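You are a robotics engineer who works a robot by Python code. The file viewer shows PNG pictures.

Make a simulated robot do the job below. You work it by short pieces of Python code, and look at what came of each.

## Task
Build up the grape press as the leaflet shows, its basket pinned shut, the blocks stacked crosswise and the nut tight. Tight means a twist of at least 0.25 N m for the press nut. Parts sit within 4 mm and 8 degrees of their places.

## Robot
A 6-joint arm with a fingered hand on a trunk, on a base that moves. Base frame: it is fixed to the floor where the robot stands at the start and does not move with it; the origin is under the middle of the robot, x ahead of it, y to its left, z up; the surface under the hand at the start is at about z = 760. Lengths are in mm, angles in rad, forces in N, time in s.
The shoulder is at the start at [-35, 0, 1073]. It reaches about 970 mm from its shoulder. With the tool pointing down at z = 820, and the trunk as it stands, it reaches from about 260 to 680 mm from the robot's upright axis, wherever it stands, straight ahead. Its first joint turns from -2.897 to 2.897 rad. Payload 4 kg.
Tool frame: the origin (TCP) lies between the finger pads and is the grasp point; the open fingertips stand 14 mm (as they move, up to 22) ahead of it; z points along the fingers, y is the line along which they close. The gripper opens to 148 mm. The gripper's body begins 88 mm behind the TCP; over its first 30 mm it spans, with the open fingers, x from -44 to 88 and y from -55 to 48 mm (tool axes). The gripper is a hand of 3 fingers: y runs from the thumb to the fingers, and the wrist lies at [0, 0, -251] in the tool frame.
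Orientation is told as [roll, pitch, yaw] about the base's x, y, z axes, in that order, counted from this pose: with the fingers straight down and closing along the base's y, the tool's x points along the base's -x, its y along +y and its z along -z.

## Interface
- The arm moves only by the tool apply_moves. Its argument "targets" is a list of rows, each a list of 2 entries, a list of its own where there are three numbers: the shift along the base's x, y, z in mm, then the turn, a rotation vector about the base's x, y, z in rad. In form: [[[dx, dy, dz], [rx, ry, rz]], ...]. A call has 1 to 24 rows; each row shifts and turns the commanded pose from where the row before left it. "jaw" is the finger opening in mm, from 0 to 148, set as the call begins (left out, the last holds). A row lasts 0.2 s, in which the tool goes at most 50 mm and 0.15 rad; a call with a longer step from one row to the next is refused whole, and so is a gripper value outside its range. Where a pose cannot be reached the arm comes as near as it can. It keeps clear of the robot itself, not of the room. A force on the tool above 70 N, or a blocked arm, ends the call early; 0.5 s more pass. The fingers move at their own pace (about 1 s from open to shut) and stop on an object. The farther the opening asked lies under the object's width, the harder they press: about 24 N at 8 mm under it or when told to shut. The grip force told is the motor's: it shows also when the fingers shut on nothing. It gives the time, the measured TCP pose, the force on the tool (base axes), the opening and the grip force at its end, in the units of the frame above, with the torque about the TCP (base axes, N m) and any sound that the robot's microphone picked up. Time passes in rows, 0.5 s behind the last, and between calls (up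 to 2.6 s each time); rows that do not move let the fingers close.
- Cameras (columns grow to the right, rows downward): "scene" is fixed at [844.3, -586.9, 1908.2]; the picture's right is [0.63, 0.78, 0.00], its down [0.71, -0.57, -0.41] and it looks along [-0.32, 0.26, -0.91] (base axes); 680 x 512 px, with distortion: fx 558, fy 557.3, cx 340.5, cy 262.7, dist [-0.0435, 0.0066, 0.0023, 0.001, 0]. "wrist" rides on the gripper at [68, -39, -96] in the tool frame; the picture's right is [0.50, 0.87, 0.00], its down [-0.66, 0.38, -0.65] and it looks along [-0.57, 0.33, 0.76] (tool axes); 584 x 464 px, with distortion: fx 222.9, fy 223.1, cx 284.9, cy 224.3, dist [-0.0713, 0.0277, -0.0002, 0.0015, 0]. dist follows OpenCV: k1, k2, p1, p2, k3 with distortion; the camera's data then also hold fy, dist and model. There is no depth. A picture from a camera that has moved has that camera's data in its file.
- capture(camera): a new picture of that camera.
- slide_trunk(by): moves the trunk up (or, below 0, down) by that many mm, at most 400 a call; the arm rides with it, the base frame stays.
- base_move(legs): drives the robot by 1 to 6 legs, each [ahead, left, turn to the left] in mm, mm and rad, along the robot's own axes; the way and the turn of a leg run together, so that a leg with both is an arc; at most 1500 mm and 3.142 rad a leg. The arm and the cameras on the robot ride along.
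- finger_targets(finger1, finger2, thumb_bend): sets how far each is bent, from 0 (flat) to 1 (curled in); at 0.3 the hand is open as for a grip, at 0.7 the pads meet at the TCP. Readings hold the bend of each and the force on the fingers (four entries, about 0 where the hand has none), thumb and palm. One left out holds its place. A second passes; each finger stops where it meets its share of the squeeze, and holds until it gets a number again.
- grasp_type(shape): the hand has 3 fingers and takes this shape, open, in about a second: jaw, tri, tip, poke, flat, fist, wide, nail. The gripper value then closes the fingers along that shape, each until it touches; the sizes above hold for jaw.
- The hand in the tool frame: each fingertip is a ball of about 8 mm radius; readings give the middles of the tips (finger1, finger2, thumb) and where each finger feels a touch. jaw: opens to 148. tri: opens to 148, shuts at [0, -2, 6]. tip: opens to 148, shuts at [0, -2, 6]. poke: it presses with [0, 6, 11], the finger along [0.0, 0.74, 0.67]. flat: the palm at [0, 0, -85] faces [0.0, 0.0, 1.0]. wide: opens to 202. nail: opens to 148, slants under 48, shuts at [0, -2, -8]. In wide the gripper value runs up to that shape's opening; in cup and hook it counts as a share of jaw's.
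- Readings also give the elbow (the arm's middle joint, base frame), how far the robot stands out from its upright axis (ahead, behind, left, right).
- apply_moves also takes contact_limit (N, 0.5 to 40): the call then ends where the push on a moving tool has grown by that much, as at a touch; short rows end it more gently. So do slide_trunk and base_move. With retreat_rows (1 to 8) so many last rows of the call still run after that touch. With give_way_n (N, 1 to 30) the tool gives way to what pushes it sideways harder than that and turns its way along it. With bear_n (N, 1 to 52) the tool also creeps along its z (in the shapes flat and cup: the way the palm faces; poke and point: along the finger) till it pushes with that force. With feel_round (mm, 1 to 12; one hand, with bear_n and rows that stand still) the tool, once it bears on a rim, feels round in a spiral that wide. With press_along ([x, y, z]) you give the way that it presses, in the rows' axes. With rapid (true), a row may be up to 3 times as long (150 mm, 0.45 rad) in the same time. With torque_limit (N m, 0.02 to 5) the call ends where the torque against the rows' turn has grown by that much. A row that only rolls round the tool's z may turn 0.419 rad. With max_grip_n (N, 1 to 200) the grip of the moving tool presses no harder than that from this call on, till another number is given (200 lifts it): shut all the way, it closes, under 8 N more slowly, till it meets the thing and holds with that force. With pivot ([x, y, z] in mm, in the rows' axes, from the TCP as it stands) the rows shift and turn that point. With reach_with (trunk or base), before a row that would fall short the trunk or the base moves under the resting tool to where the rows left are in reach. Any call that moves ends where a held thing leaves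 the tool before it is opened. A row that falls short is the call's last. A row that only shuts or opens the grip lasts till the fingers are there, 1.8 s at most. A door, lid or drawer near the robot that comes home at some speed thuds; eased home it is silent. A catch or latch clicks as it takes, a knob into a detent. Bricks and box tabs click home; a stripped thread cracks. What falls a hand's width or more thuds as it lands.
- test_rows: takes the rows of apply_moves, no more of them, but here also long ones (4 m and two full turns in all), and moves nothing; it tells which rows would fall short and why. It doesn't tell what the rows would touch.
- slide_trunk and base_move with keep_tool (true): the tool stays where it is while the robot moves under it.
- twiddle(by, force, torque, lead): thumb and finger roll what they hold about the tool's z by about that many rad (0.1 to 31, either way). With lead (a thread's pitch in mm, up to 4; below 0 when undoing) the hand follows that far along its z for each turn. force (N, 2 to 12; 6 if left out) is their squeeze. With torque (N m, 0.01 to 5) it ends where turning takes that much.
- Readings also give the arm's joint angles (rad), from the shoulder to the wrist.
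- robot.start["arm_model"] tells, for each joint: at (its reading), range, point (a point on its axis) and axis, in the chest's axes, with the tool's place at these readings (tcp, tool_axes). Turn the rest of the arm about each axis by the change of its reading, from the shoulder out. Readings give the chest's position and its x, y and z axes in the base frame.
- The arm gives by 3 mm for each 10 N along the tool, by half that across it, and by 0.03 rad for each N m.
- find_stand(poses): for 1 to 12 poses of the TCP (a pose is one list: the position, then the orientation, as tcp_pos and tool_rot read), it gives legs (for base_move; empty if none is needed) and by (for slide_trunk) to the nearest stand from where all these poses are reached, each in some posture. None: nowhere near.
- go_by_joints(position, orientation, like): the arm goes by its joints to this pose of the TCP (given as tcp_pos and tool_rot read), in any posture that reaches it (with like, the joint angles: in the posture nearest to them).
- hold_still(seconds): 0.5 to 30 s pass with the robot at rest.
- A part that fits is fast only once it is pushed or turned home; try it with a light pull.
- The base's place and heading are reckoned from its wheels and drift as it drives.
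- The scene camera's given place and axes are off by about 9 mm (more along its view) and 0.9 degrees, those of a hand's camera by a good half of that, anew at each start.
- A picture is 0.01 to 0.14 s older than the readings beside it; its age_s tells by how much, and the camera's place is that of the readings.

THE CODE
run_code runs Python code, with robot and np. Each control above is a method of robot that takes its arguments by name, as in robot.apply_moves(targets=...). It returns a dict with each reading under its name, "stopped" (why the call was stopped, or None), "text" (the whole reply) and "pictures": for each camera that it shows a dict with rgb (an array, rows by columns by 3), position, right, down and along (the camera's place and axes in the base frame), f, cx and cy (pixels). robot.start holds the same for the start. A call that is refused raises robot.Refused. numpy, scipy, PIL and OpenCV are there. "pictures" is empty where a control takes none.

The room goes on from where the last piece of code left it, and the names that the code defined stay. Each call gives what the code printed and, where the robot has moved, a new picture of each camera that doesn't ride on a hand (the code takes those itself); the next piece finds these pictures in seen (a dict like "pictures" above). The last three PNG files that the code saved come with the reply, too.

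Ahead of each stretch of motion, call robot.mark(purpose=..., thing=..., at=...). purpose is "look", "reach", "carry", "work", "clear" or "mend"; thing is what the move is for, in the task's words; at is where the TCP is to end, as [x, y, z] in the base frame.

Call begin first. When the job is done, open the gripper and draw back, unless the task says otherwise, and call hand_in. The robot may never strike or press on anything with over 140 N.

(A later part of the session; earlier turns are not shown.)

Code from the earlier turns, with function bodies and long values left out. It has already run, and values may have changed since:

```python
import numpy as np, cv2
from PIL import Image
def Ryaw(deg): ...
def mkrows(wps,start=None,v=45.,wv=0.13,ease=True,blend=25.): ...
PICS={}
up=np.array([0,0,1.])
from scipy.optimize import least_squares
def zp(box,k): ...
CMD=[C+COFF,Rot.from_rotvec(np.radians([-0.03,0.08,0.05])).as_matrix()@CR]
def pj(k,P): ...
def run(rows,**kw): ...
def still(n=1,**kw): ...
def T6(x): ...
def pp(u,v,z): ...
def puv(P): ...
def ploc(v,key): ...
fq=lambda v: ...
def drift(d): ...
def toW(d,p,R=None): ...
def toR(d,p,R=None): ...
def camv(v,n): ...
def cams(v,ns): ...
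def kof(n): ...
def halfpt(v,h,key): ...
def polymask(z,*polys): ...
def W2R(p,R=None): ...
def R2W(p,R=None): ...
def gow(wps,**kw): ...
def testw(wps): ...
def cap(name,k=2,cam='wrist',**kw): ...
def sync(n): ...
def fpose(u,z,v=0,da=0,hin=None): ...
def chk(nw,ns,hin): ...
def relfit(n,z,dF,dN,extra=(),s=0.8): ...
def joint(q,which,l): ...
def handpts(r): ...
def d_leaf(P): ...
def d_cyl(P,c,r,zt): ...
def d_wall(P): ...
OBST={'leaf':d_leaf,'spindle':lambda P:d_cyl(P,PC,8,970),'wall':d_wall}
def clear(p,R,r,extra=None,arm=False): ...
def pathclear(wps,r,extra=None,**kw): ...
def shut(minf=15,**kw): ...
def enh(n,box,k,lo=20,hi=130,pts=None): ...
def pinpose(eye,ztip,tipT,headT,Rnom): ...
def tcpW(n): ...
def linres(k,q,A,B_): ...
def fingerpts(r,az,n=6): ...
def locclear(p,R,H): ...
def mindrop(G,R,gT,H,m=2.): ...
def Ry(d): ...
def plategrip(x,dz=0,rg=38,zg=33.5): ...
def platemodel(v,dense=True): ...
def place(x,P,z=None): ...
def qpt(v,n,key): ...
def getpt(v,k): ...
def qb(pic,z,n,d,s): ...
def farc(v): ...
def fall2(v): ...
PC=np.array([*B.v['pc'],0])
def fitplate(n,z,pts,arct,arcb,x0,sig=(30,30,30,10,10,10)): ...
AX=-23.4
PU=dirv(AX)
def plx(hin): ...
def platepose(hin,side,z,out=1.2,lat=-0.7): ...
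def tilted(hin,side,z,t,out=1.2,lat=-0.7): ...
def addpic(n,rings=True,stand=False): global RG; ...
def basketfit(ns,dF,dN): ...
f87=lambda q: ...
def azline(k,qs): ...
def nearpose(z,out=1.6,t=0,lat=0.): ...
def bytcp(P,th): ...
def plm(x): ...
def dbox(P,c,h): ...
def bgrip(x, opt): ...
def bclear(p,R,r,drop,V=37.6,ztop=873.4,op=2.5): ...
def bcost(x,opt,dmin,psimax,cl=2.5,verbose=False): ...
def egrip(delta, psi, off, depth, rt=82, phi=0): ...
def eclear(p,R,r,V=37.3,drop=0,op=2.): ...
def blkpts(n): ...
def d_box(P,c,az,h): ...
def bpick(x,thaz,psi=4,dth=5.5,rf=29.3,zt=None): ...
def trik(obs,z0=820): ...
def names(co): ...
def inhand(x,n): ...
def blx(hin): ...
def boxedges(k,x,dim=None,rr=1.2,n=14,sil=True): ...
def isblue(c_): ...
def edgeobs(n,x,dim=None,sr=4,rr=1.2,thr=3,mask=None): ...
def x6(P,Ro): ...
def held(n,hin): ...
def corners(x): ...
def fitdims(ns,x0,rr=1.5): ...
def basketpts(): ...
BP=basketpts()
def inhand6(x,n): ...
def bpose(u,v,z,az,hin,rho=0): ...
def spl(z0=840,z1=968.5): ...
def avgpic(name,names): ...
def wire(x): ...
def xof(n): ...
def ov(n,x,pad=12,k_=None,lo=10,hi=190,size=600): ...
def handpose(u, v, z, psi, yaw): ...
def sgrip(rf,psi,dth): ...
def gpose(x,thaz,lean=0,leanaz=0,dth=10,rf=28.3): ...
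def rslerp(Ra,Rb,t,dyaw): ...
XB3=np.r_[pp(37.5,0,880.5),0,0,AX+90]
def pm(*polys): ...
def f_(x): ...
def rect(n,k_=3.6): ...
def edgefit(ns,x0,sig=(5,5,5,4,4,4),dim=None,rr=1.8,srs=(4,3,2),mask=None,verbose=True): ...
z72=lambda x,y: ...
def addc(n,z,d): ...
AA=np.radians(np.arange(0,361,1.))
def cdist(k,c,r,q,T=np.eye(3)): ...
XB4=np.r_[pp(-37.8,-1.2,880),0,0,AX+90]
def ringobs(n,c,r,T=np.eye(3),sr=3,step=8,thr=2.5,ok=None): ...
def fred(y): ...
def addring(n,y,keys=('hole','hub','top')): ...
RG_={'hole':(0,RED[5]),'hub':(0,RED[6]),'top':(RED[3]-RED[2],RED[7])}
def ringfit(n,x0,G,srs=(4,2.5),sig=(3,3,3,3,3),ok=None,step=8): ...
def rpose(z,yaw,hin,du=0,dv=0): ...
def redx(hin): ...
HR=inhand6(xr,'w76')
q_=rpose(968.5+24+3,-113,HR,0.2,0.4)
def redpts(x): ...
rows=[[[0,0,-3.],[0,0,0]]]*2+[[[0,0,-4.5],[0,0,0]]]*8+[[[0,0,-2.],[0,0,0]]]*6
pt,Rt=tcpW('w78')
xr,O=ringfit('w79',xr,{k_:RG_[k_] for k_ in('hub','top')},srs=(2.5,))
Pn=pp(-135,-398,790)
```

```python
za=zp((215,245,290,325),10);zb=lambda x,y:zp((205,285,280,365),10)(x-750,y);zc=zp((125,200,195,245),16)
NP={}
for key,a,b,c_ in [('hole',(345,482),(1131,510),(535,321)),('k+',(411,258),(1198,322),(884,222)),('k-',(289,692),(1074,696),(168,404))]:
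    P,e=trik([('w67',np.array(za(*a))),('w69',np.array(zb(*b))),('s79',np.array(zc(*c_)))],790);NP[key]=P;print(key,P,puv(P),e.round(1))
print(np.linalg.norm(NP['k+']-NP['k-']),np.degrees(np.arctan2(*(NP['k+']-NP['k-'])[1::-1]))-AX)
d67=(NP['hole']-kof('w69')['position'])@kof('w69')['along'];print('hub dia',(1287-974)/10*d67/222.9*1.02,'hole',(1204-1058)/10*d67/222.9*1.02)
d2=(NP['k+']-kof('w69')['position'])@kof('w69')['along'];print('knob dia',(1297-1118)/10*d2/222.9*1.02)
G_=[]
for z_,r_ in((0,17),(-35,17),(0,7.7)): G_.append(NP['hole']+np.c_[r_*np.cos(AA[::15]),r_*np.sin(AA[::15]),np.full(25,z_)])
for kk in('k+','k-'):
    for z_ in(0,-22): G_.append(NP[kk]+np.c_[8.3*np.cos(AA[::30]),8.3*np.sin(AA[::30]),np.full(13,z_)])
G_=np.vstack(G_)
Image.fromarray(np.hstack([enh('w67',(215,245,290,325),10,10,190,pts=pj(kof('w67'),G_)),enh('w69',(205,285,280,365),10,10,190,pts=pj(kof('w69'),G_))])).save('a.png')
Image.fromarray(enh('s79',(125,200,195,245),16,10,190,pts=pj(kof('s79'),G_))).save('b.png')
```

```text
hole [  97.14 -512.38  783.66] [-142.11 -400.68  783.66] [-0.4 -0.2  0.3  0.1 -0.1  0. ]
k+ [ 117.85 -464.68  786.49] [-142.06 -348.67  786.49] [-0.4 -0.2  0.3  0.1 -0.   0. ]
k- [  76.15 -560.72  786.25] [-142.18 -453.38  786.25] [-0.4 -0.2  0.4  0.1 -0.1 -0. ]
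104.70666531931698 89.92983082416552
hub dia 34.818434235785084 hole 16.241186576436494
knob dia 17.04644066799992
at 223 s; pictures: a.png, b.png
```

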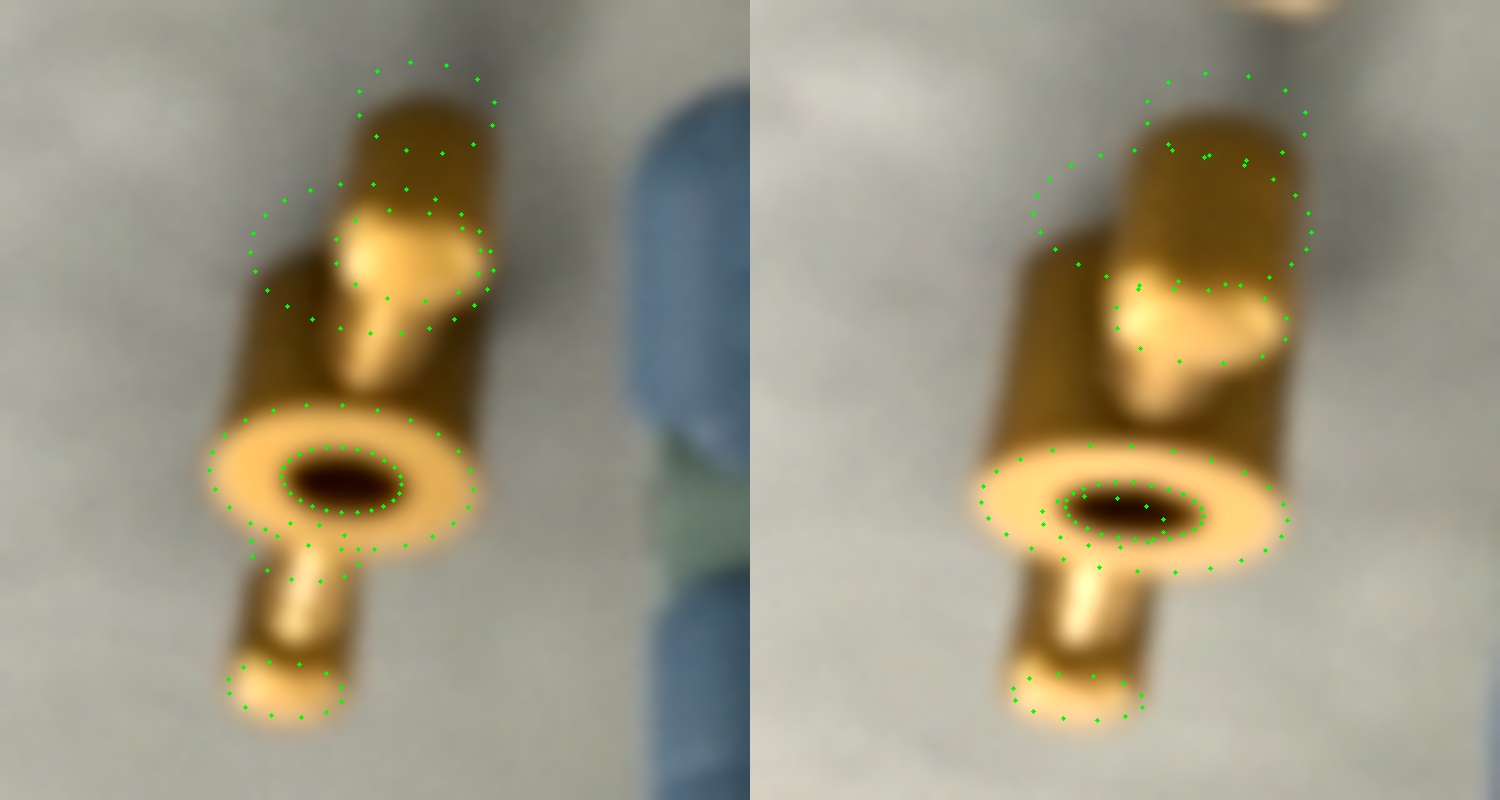

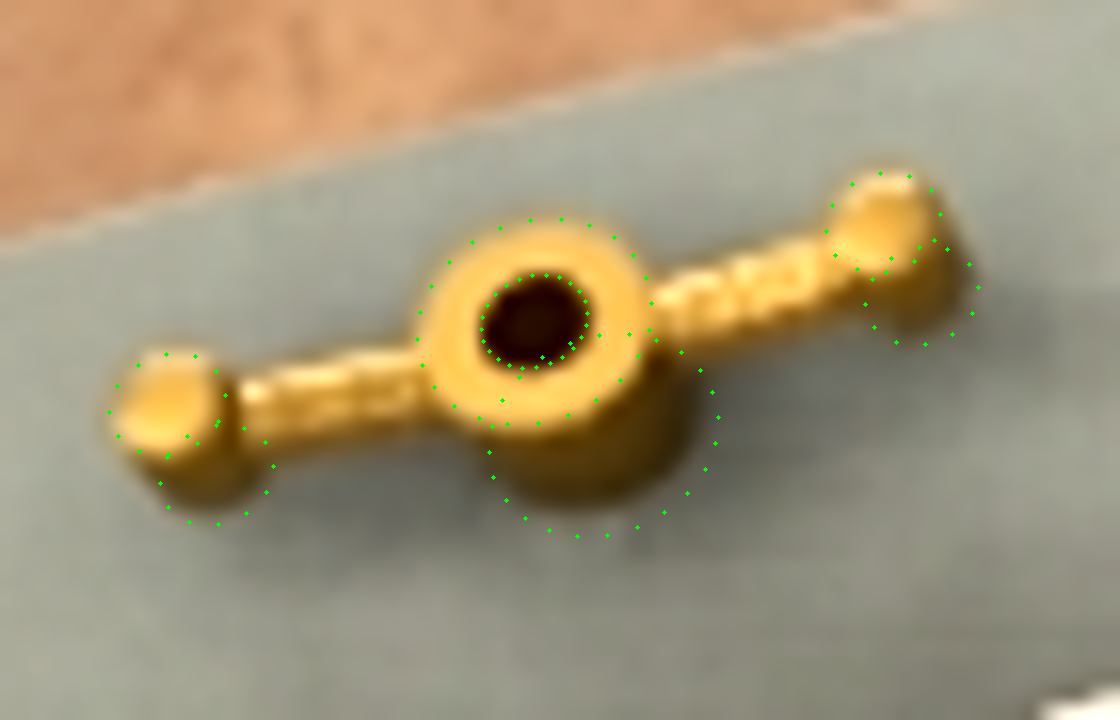

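```python
OBST['red']=lambda P:np.minimum(d_cyl(P,PC,56.5,930),d_cyl(P,PC,20.2,946.2))
ps,Rs=R2W(*CMD);RNp=Ryaw(AX-90);hN=np.r_[NP['hole'][:2],835.]
wps=[(ps+up*52,Rs),(pp(-80,-40,1000),RNp),(pp(-150,-230,925),RNp),(hN+up*25,RNp),(hN,RNp)]
o_=pathclear(wps,37,blend=25,v=44);print(clear(np.r_[hN[:2],783],RNp,37))
if min(o_[k_] for k_ in('spindle','wall','leaf','pins'))>7:
    robot.mark(purpose='reach',thing='press nut',at=W2R(hN-up*52,RNp)[0].tolist())
    r=gow(wps,blend=25,v=44,jaw=58)
    cap('w80');cap('s80',3,'scene',save=False)
    Image.fromarray(enh('w80',(200,70,390,260),6,10,220,pts=pj(kof('w80'),G_))).save('a.png')
    Image.fromarray(enh('s80',(295,155,395,265),9,10,190)).save('b.png')
```

```text
15 rows, clearances {'leaf': 69.17, 'spindle': 15.97, 'wall': 59.31, 'pins': 62.91, 'pillar': 261.39, 'rack': 284.22, 'l1': 67.3, 'l2': 21.54, 'red': 8.96, 'arm': 174.99, 'q4': 1.97, 'q7': 1.88}
{'leaf': 43.93359362863726, 'spindle': 349.1611678203244, 'wall': 265.67617134638635, 'pins': 246.85622579919652, 'pillar': 261.38651098891296, 'rack': 363.82864803538416, 'l1': 289.2198703445358, 'l2': 284.56750141033757, 'red': 300.6611678203244}
t 226.4 stop None pos [99.7, -512.6, 834.8] rpy° [  -0.1    0.1 -113. ] F [0.2, -0.3, -0.4] M [0.03, -0.03, 0.02] gap 59.8 ff 0.2
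   q [1.251, 0.497, 0.0, 2.094, 0.321, 0.524, -1.115] tips [[31.4, 17.9, 6.3], [-32.0, 18.6, 6.2], [-0.2, -36.7, 5.2]] fF [0.0, 0.0, 0.1, 0.0, 0.1, 0.0] base [-9.3, -111.7, 0.012]
    ["joints allow a turn about the tool's z of: [4.014, -1.92]"]
   est [  98.94 -512.39  834.67] est-cmd [-0.06  2.82 -0.93] [0.16, 0.06, 0.02]
w80 fused [  99.13 -512.65  835.22] [-0.19, 0.1, -112.96] -cmd [ 0.13  2.56 -0.38]
at 226 s; pictures: scene, w80.png, a.png, b.png
```

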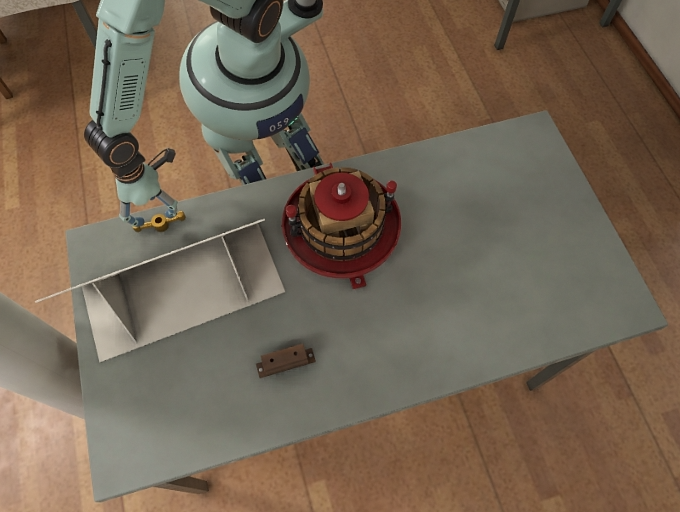

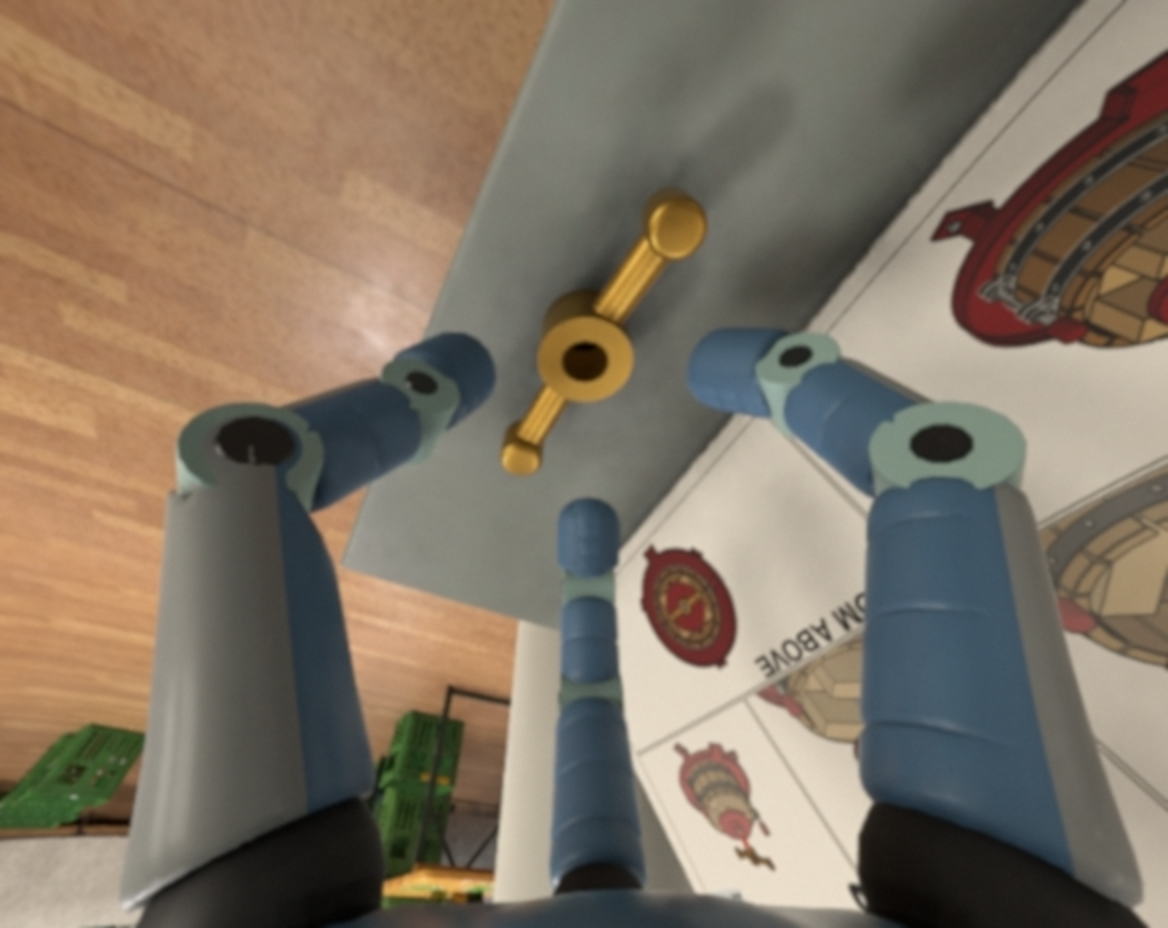

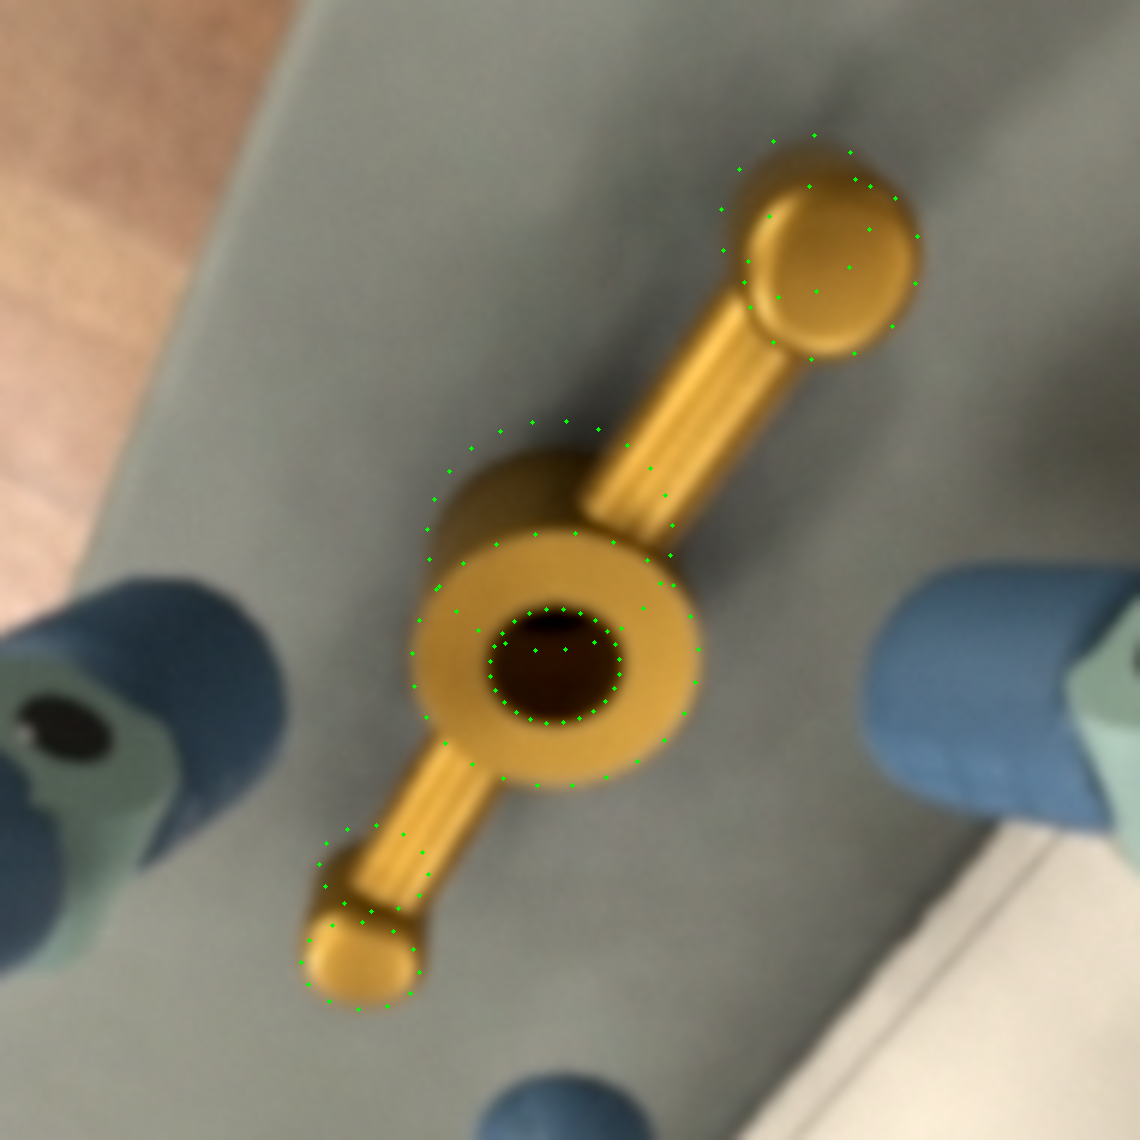

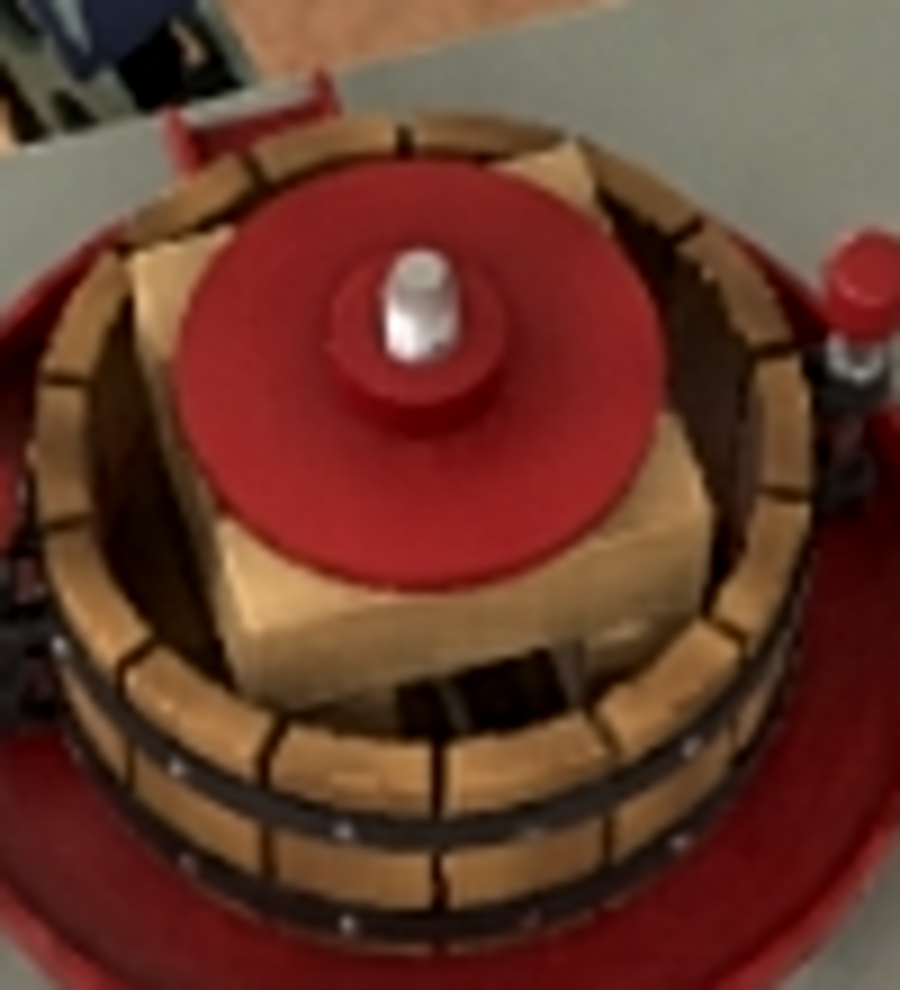

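```python
NG={'hole':(0,7.9),'hub':(0,17.3)}
xn,O=ringfit('w80',np.r_[NP['hole'],0,0],NG,srs=(3,2),sig=(3,3,.7,.2,.2))
CMD[0]=(CMD[0]+PICS['w80']['fz'][0])/2
pN=np.r_[xn[:2],782.3]
r=gow([(pN,RNp)],v=16)
cap('w81',save=False);xn,O=ringfit('w81',xn,NG,srs=(3,2),sig=(3,3,.7,.2,.2));h_=inhand6(xn,'w81');print(h_[0])
if np.linalg.norm(h_[0][:2])<2.5 and not r['stopped']:
    r=shut(minf=18,max_grip_n=22)
    cap('w82');xn,O=ringfit('w82',xn,NG,srs=(6,3,2),sig=(3,3,.7,2,2));HN=inhand6(xn,'w82');print(HN[0],HN[1][:,2])
```

```text
w80 n 89 uvz [-141.76 -401.12  782.56] tilt [0.07 0.01] med 0.33
t 227.8 stop None pos [97.9, -517.6, 782.3] rpy° [  -0.1   -0.1 -113. ] F [-0.1, -0.4, -0.9] M [0.0, -0.02, -0.01] gap 59.8 ff 0.1
   q [1.237, 0.625, 0.0, 2.077, 0.4, 0.415, -1.189] tips [[31.4, 17.9, 6.3], [-32.0, 18.6, 6.2], [-0.2, -36.7, 5.2]] fF [0.0, 0.0, 0.0, 0.0, 0.0, 0.0] base [-9.3, -111.7, 0.012]
    ["joints allow a turn about the tool's z of: [4.189, -1.745]"]
   est [  97.52 -517.24  782.37] est-cmd [-1.55 -1.47 -0.54] [0.03, 0.06, 0.01]
w81 fused [  97.6  -517.32  782.6 ] [-0.11, -0.02, -112.95] -cmd [-1.47 -1.55 -0.3 ]
w81 n 90 uvz [-141.85 -401.54  782.9 ] tilt [-0.06  0.01] med 0.64
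[ 1.59  0.65 -0.9 ]
t 229.7 stop None pos [97.9, -517.5, 782.0] rpy° [  -0.1   -0.1 -113. ] F [-0.8, 0.2, 0.1] M [0.0, 0.02, -0.02] gap 30.6 ff 15.7
   q [1.237, 0.627, 0.0, 2.077, 0.401, 0.414, -1.189] tips [[19.6, 12.6, 5.2], [-16.9, 11.3, 4.7], [-0.7, -23.7, 5.6]] fF [6.6, 5.4, 0.0, 0.0, 7.8, 0.0] base [-9.3, -111.7, 0.012]
    ['mean force: [0.44, -0.12, 0.41]', 'touch: [[16.1, 7.3, 5.4], [-13.8, 6.3, 5.3], [0.7, -19.4, 6.2]]', "joints allow a turn about the tool's z of: [4.189, -1.745]"]
   est [  97.45 -517.13  781.83] est-cmd [-1.62 -1.35 -1.08] [0.05, 0.07, -0.03]
t 230.4 stop None pos [98.0, -517.5, 781.9] rpy° [  -0.1   -0.1 -113. ] F [-0.4, 0.0, -0.4] M [0.03, 0.03, 0.01] gap 30.1 ff 16.4
   q [1.236, 0.627, 0.0, 2.077, 0.401, 0.414, -1.189] tips [[18.1, 12.5, 5.1], [-16.5, 10.6, 4.4], [-0.3, -23.2, 6.2]] fF [14.3, 11.8, 0.0, 0.0, 15.3, 0.0] base [-9.3, -111.7, 0.012]
    ['mean force: [-0.27, 0.31, 0.09]', 'touch: [[14.8, 7.2, 4.9], [-13.1, 6.8, 5.3], [0.6, -18.0, 5.8]]', "joints allow a turn about the tool's z of: [4.189, -1.745]"]
   est [  97.68 -517.04  781.72] est-cmd [-1.39 -1.27 -1.18] [0.06, 0.07, 0.0]
t 231.3 stop None pos [98.2, -517.7, 781.9] rpy° [  -0.1   -0.1 -113. ] F [-0.2, -0.7, 0.0] M [0.0, 0.02, 0.03] gap 30.0 ff 18.9
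   q [1.236, 0.627, 0.0, 2.077, 0.401, 0.414, -1.189] tips [[19.0, 10.7, 5.0], [-16.0, 10.2, 5.1], [-0.3, -23.2, 6.2]] fF [17.4, 13.9, 0.0, 0.1, 18.3, 0.0] base [-9.3, -111.7, 0.012]
    ['mean force: [0.3, 0.09, -0.04]', 'touch: [[15.6, 7.9, 6.0], [-11.5, 7.7, 5.2], [0.8, -18.9, 6.0]]', "joints allow a turn about the tool's z of: [4.189, -1.745]"]
   est [  97.8  -517.14  781.72] est-cmd [-1.28 -1.37 -1.18] [0.06, 0.07, 0.0]
w82 fused [  97.86 -517.29  782.04] [-0.12, 0.01, -112.96] -cmd [-1.22 -1.52 -0.86]
w82 n 85 uvz [-143.99 -401.46  782.88] tilt [-1.79 -0.22] med 0.57
[ 1.54 -1.71 -1.45] [ 0.03 -0.02 -1.  ]
at 231 s; pictures: scene, w82.png
```

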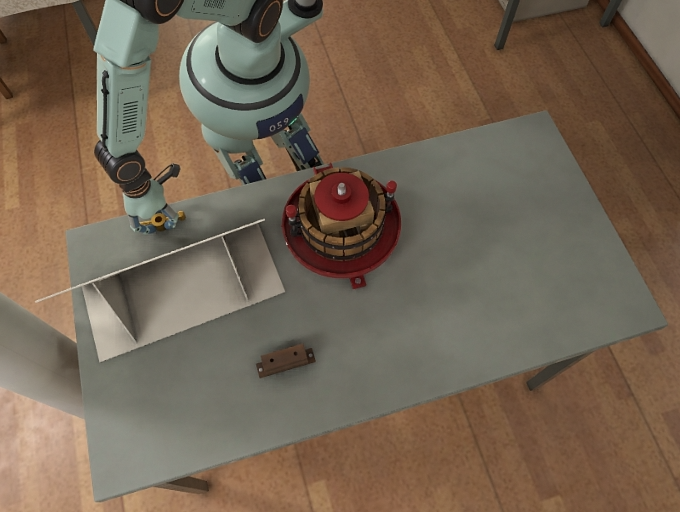

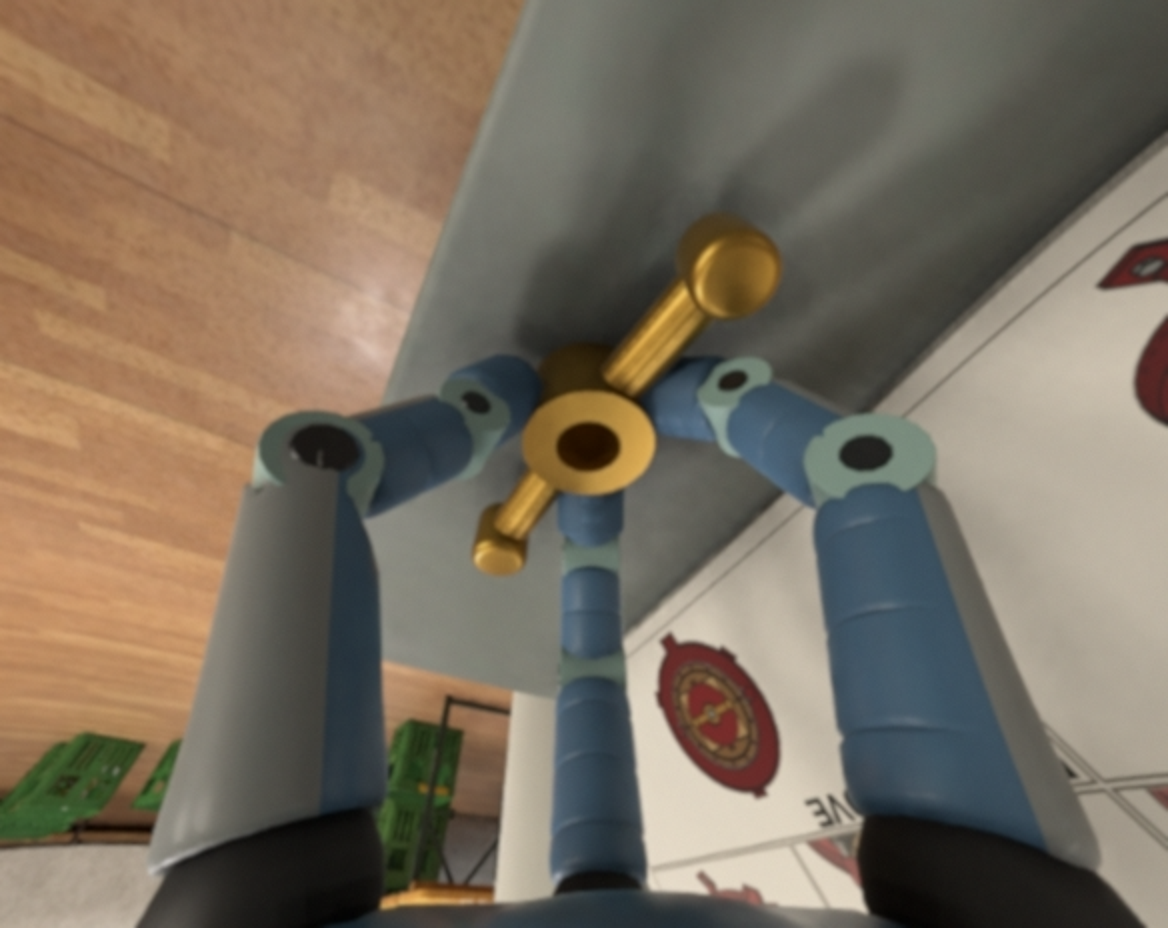

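```python
def nutx(hin):
    Q=[[17.3*np.cos(a),17.3*np.sin(a),z_] for a in AA[::30] for z_ in(0,-25)]+[[s_*(52.4+8.5*np.cos(a)),8.5*np.sin(a),z_] for s_ in(1,-1) for a in AA[::45] for z_ in(3,-15)]+[[0,0,-25]]
    return np.c_[np.array(Q)*[1,1,-1]+hin[0],np.zeros(len(Q))]
HN=(HN[0],np.diag([1,-1,-1.]))
ps,Rs=R2W(*CMD);YW=62;ph,Rh=rpose(968.5+25+11,YW,HN);dy=YW+113
wps=[(ps+up*90-PU*5,rslerp(Rs,Rh,.1,dy)),(pp(-140,-220,965),rslerp(Rs,Rh,.5,dy)),(pp(-50,-50,1018),rslerp(Rs,Rh,.86,dy)),(ph,Rh)]
o_=pathclear(wps,23,nutx(HN),blend=35,v=45,wv=.146)
rows=mkrows([W2R(*w_) for w_ in wps],start=tuple(CMD),blend=35,v=45,wv=.146);print(len(rows),max(np.linalg.norm(r_[1]) for r_ in rows))
if len(rows)<=24 and max(np.linalg.norm(r_[1]) for r_ in rows)<.15 and min(o_[k_] for k_ in('spindle','wall','leaf','pins','red'))>7 and o_['q7']>.05:
    robot.mark(purpose='carry',thing='press nut',at=W2R(*rpose(982,YW,HN))[0].tolist())
    r=run(rows)
    cap('w83');cap('s83',3,'scene',save=False)
    pt,Rt=tcpW('w83');xn,O=ringfit('w83',np.r_[pt+Rt@HN[0],0,0],NG,srs=(4,3,2),sig=(3,3,2,2,2));print(inhand6(xn,'w83')[0],inhand6(xn,'w83')[1][:,2])
    Image.fromarray(enh('w83',(190,70,420,310),5,10,220,pts=np.vstack([pj(kof('w83'),np.vstack([BP[:12],redpts(xr)])),[q for _,q in O]]))).save('a.png')
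```

```text
23 rows, clearances {'leaf': 57.0, 'spindle': 9.5, 'wall': 81.66, 'pins': 60.87, 'pillar': 264.24, 'rack': 316.93, 'l1': 102.71, 'l2': 57.24, 'red': 33.3, 'arm': 154.35, 'q4': 1.93, 'q7': 0.09}
23 0.1459696295204371
t 236.5 stop None pos [386.0, -199.9, 1003.5] rpy° [-0.1 -0.1 62.5] F [-0.9, 0.0, -2.9] M [0.02, -0.03, 0.02] gap 29.4 ff 22.3
   q [0.236, 0.098, 0.0, 1.93, 0.051, 0.948, -2.911] tips [[19.0, 10.7, 5.0], [-16.0, 10.2, 5.1], [0.2, -23.6, 6.3]] fF [20.5, 14.5, 0.0, 0.0, 24.3, 0.1] base [-9.3, -111.7, 0.012]
    ['touch: [[16.4, 6.8, 5.6], [-11.9, 6.3, 4.6], [1.0, -18.9, 6.1]]', "joints allow a turn about the tool's z of: [5.934, 0.0]"]
   est [ 385.34 -199.69 1002.95] est-cmd [-0.49  0.04 -0.22] [0.09, -0.19, 0.06]
w83 fused [ 385.9  -199.43 1003.02] [-0.05, -0.11, 62.51] -cmd [ 0.11  0.42 -0.21]
w83 n 76 uvz [   0.72   -0.11 1003.98] tilt [1.44 0.26] med 1.06
[ 1.9  -2.5  -1.08] [ 0.02 -0.02 -1.  ]
at 236 s; pictures: scene, w83.png, a.png
```

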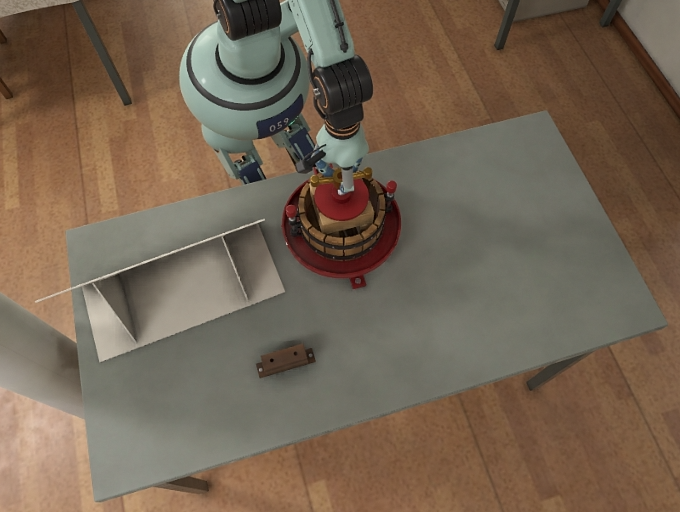

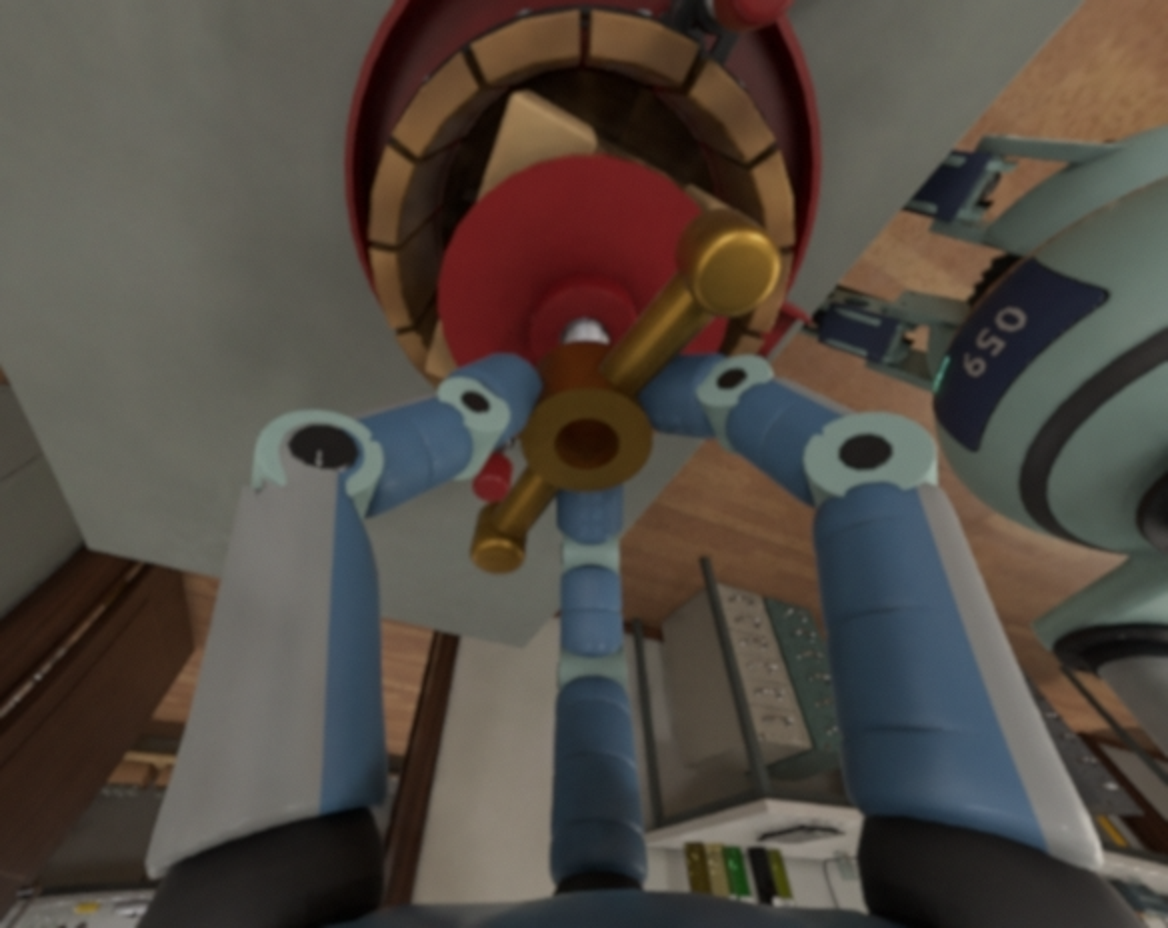

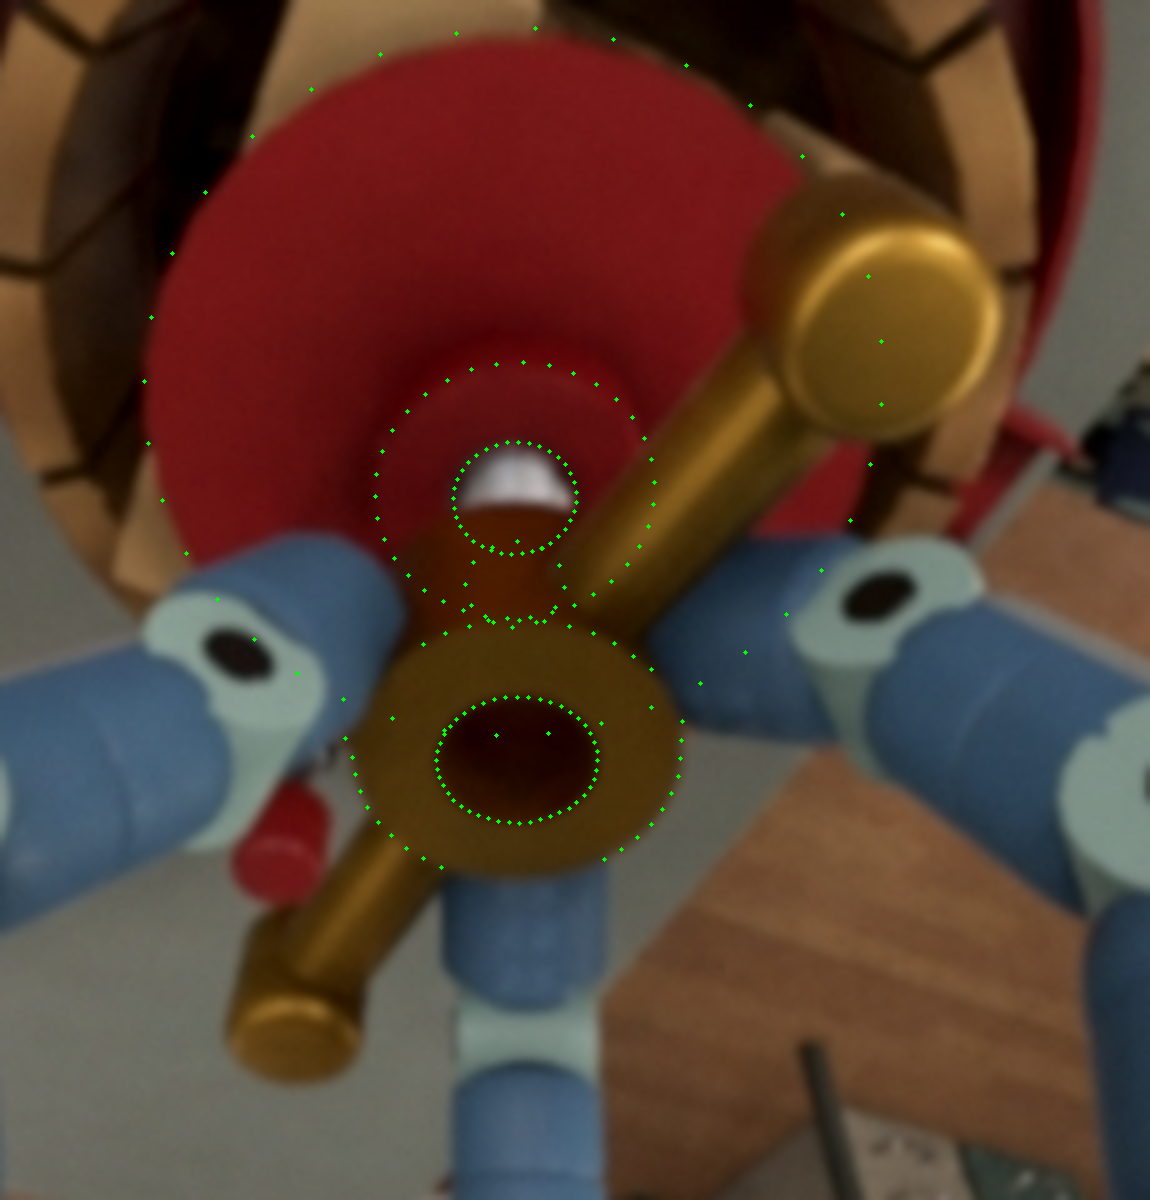

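```python
z80=zp((200,70,390,260),6);z83=zp((190,70,420,310),5)
o80={'k+':(832,271),'k-':(364,963),'c':(554,665)};o83={'k+':(892,331),'k-':(295,1039),'c':(517,760)}
def f_(y):
    x=np.r_[y[:2],783.,0,0,y[2]];L={'k+':[y[3],0,y[4]],'k-':[-y[3],0,y[4]],'c':[0,0,0]}
    return np.concatenate([pj(kof('w80'),x[:3]+T6(x)@L[k_])[0]-z80(*q) for k_,q in o80.items()])
s=least_squares(f_,[97,-512,AX+90,52.4,2]);print(s.x,s.fun);KL={'k+':np.array([s.x[3],0,s.x[4]]),'k-':np.array([-s.x[3],0,s.x[4]]),'c':np.zeros(3)}
hb=least_squares(lambda h:[cdist(kof('w80'),np.r_[s.x[:2],783-h[0]],17.3,np.array(z80(555,447)))],[25]).x[0];print('height',hb)
def nutfit(n,z,o,bot,x0):
    k=kof(n)
    def f(x):
        T=T6(x);return np.r_[np.concatenate([(pj(k,x[:3]+T@KL[k_])[0]-z(*q))/.4 for k_,q in o.items()]),[cdist(k,x[:3]-T[:,2]*hb,17.3,np.array(z(*q)),T)/.5 for q in bot],(x-x0)/[5,5,3,2,2,10]]
    s=least_squares(f,x0);print(puv(s.x[:3]),s.x[3:],s.fun.round(1));return s.x
xn=nutfit('w83',z83,o83,[(515,503)],np.r_[xn[:3],0,0,242.5]);h_=inhand6(xn,'w83');print(h_);print('bottom centre',puv(xn[:3]-T6(xn)[:,2]*hb))
xr2,O=ringfit('w83',xr,{'top':RG_['top']},srs=(2.5,),sig=(3,3,.3,.1,.1))
Image.fromarray(enh('s83',(300,150,390,220),12,10,190,pts=pj(kof('s83'),np.vstack([xn[:3]+np.array([KL['k+'],KL['k-'],KL['c']])@T6(xn).T,redpts(xr)])))).save('b.png')
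```

```text
[  97.22 -512.43   66.61   52.02    3.02] [-0.07 -0.01 -0.09  0.02  0.16 -0.01]
height 24.168656250202808
[   1.13   -1.4  1005.11] [ -4.11  -0.04 240.48] [-0.3  0.7 -0.   0.8  0.4 -0.4  1.5 -0.  -0.3  0.4 -2.1 -0.  -0.2]
(array([ 3.15, -3.01, -2.21]), array([[ 1.  ,  0.03, -0.  ],
       [ 0.03, -1.  , -0.07],
       [-0.  ,  0.07, -1.  ]]))
bottom centre [ -0.6   -1.24 981.  ]
w83 n 27 uvz [ -0.38   0.   945.78] tilt [ 0.06 -0.44] med 0.84
at 236 s; pictures: b.png
```

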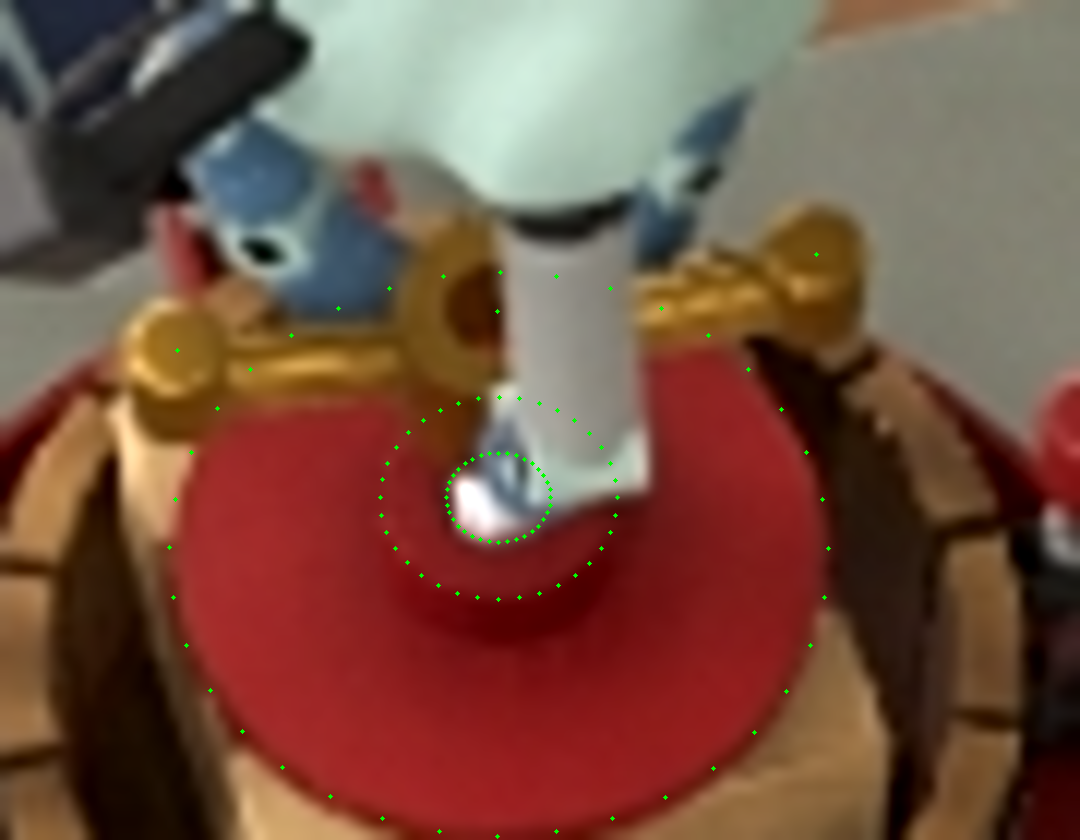

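```python
def nutm(x):
    Q=[[r_*np.cos(a),r_*np.sin(a),z_] for a in AA[::15] for r_,z_ in((17.3,0),(17.3,-hb),(7.9,0))]+[[s_*KL['k+'][0]+8.5*np.cos(a),8.5*np.sin(a),KL['k+'][2]] for s_ in(1,-1) for a in AA[::30]]
    return x[:3]+np.array(Q)@T6(x).T
x81=np.r_[97.22,-512.43,783,0,0,66.6]
pt,Rt=tcpW('w83');x83=np.r_[pt+Rt@[2.4,-2.7,-1.6],0,0,240.5]
b_=(225,95,400,300)
Image.fromarray(np.hstack([enh('w81',b_,4,0,150,pts=pj(kof('w81'),nutm(x81))),enh('w83',b_,4,0,110,pts=pj(kof('w83'),nutm(x83)))])).save('a.png')
b_=(255,160,340,255)
Image.fromarray(np.hstack([enh(n_,b_,7,0,110) for n_ in('w81','w82','w83')])).save('b.png');print(puv(x83[:3]))
```

```text
[   0.88   -0.63 1004.5 ]
at 236 s; pictures: a.png, b.png
```

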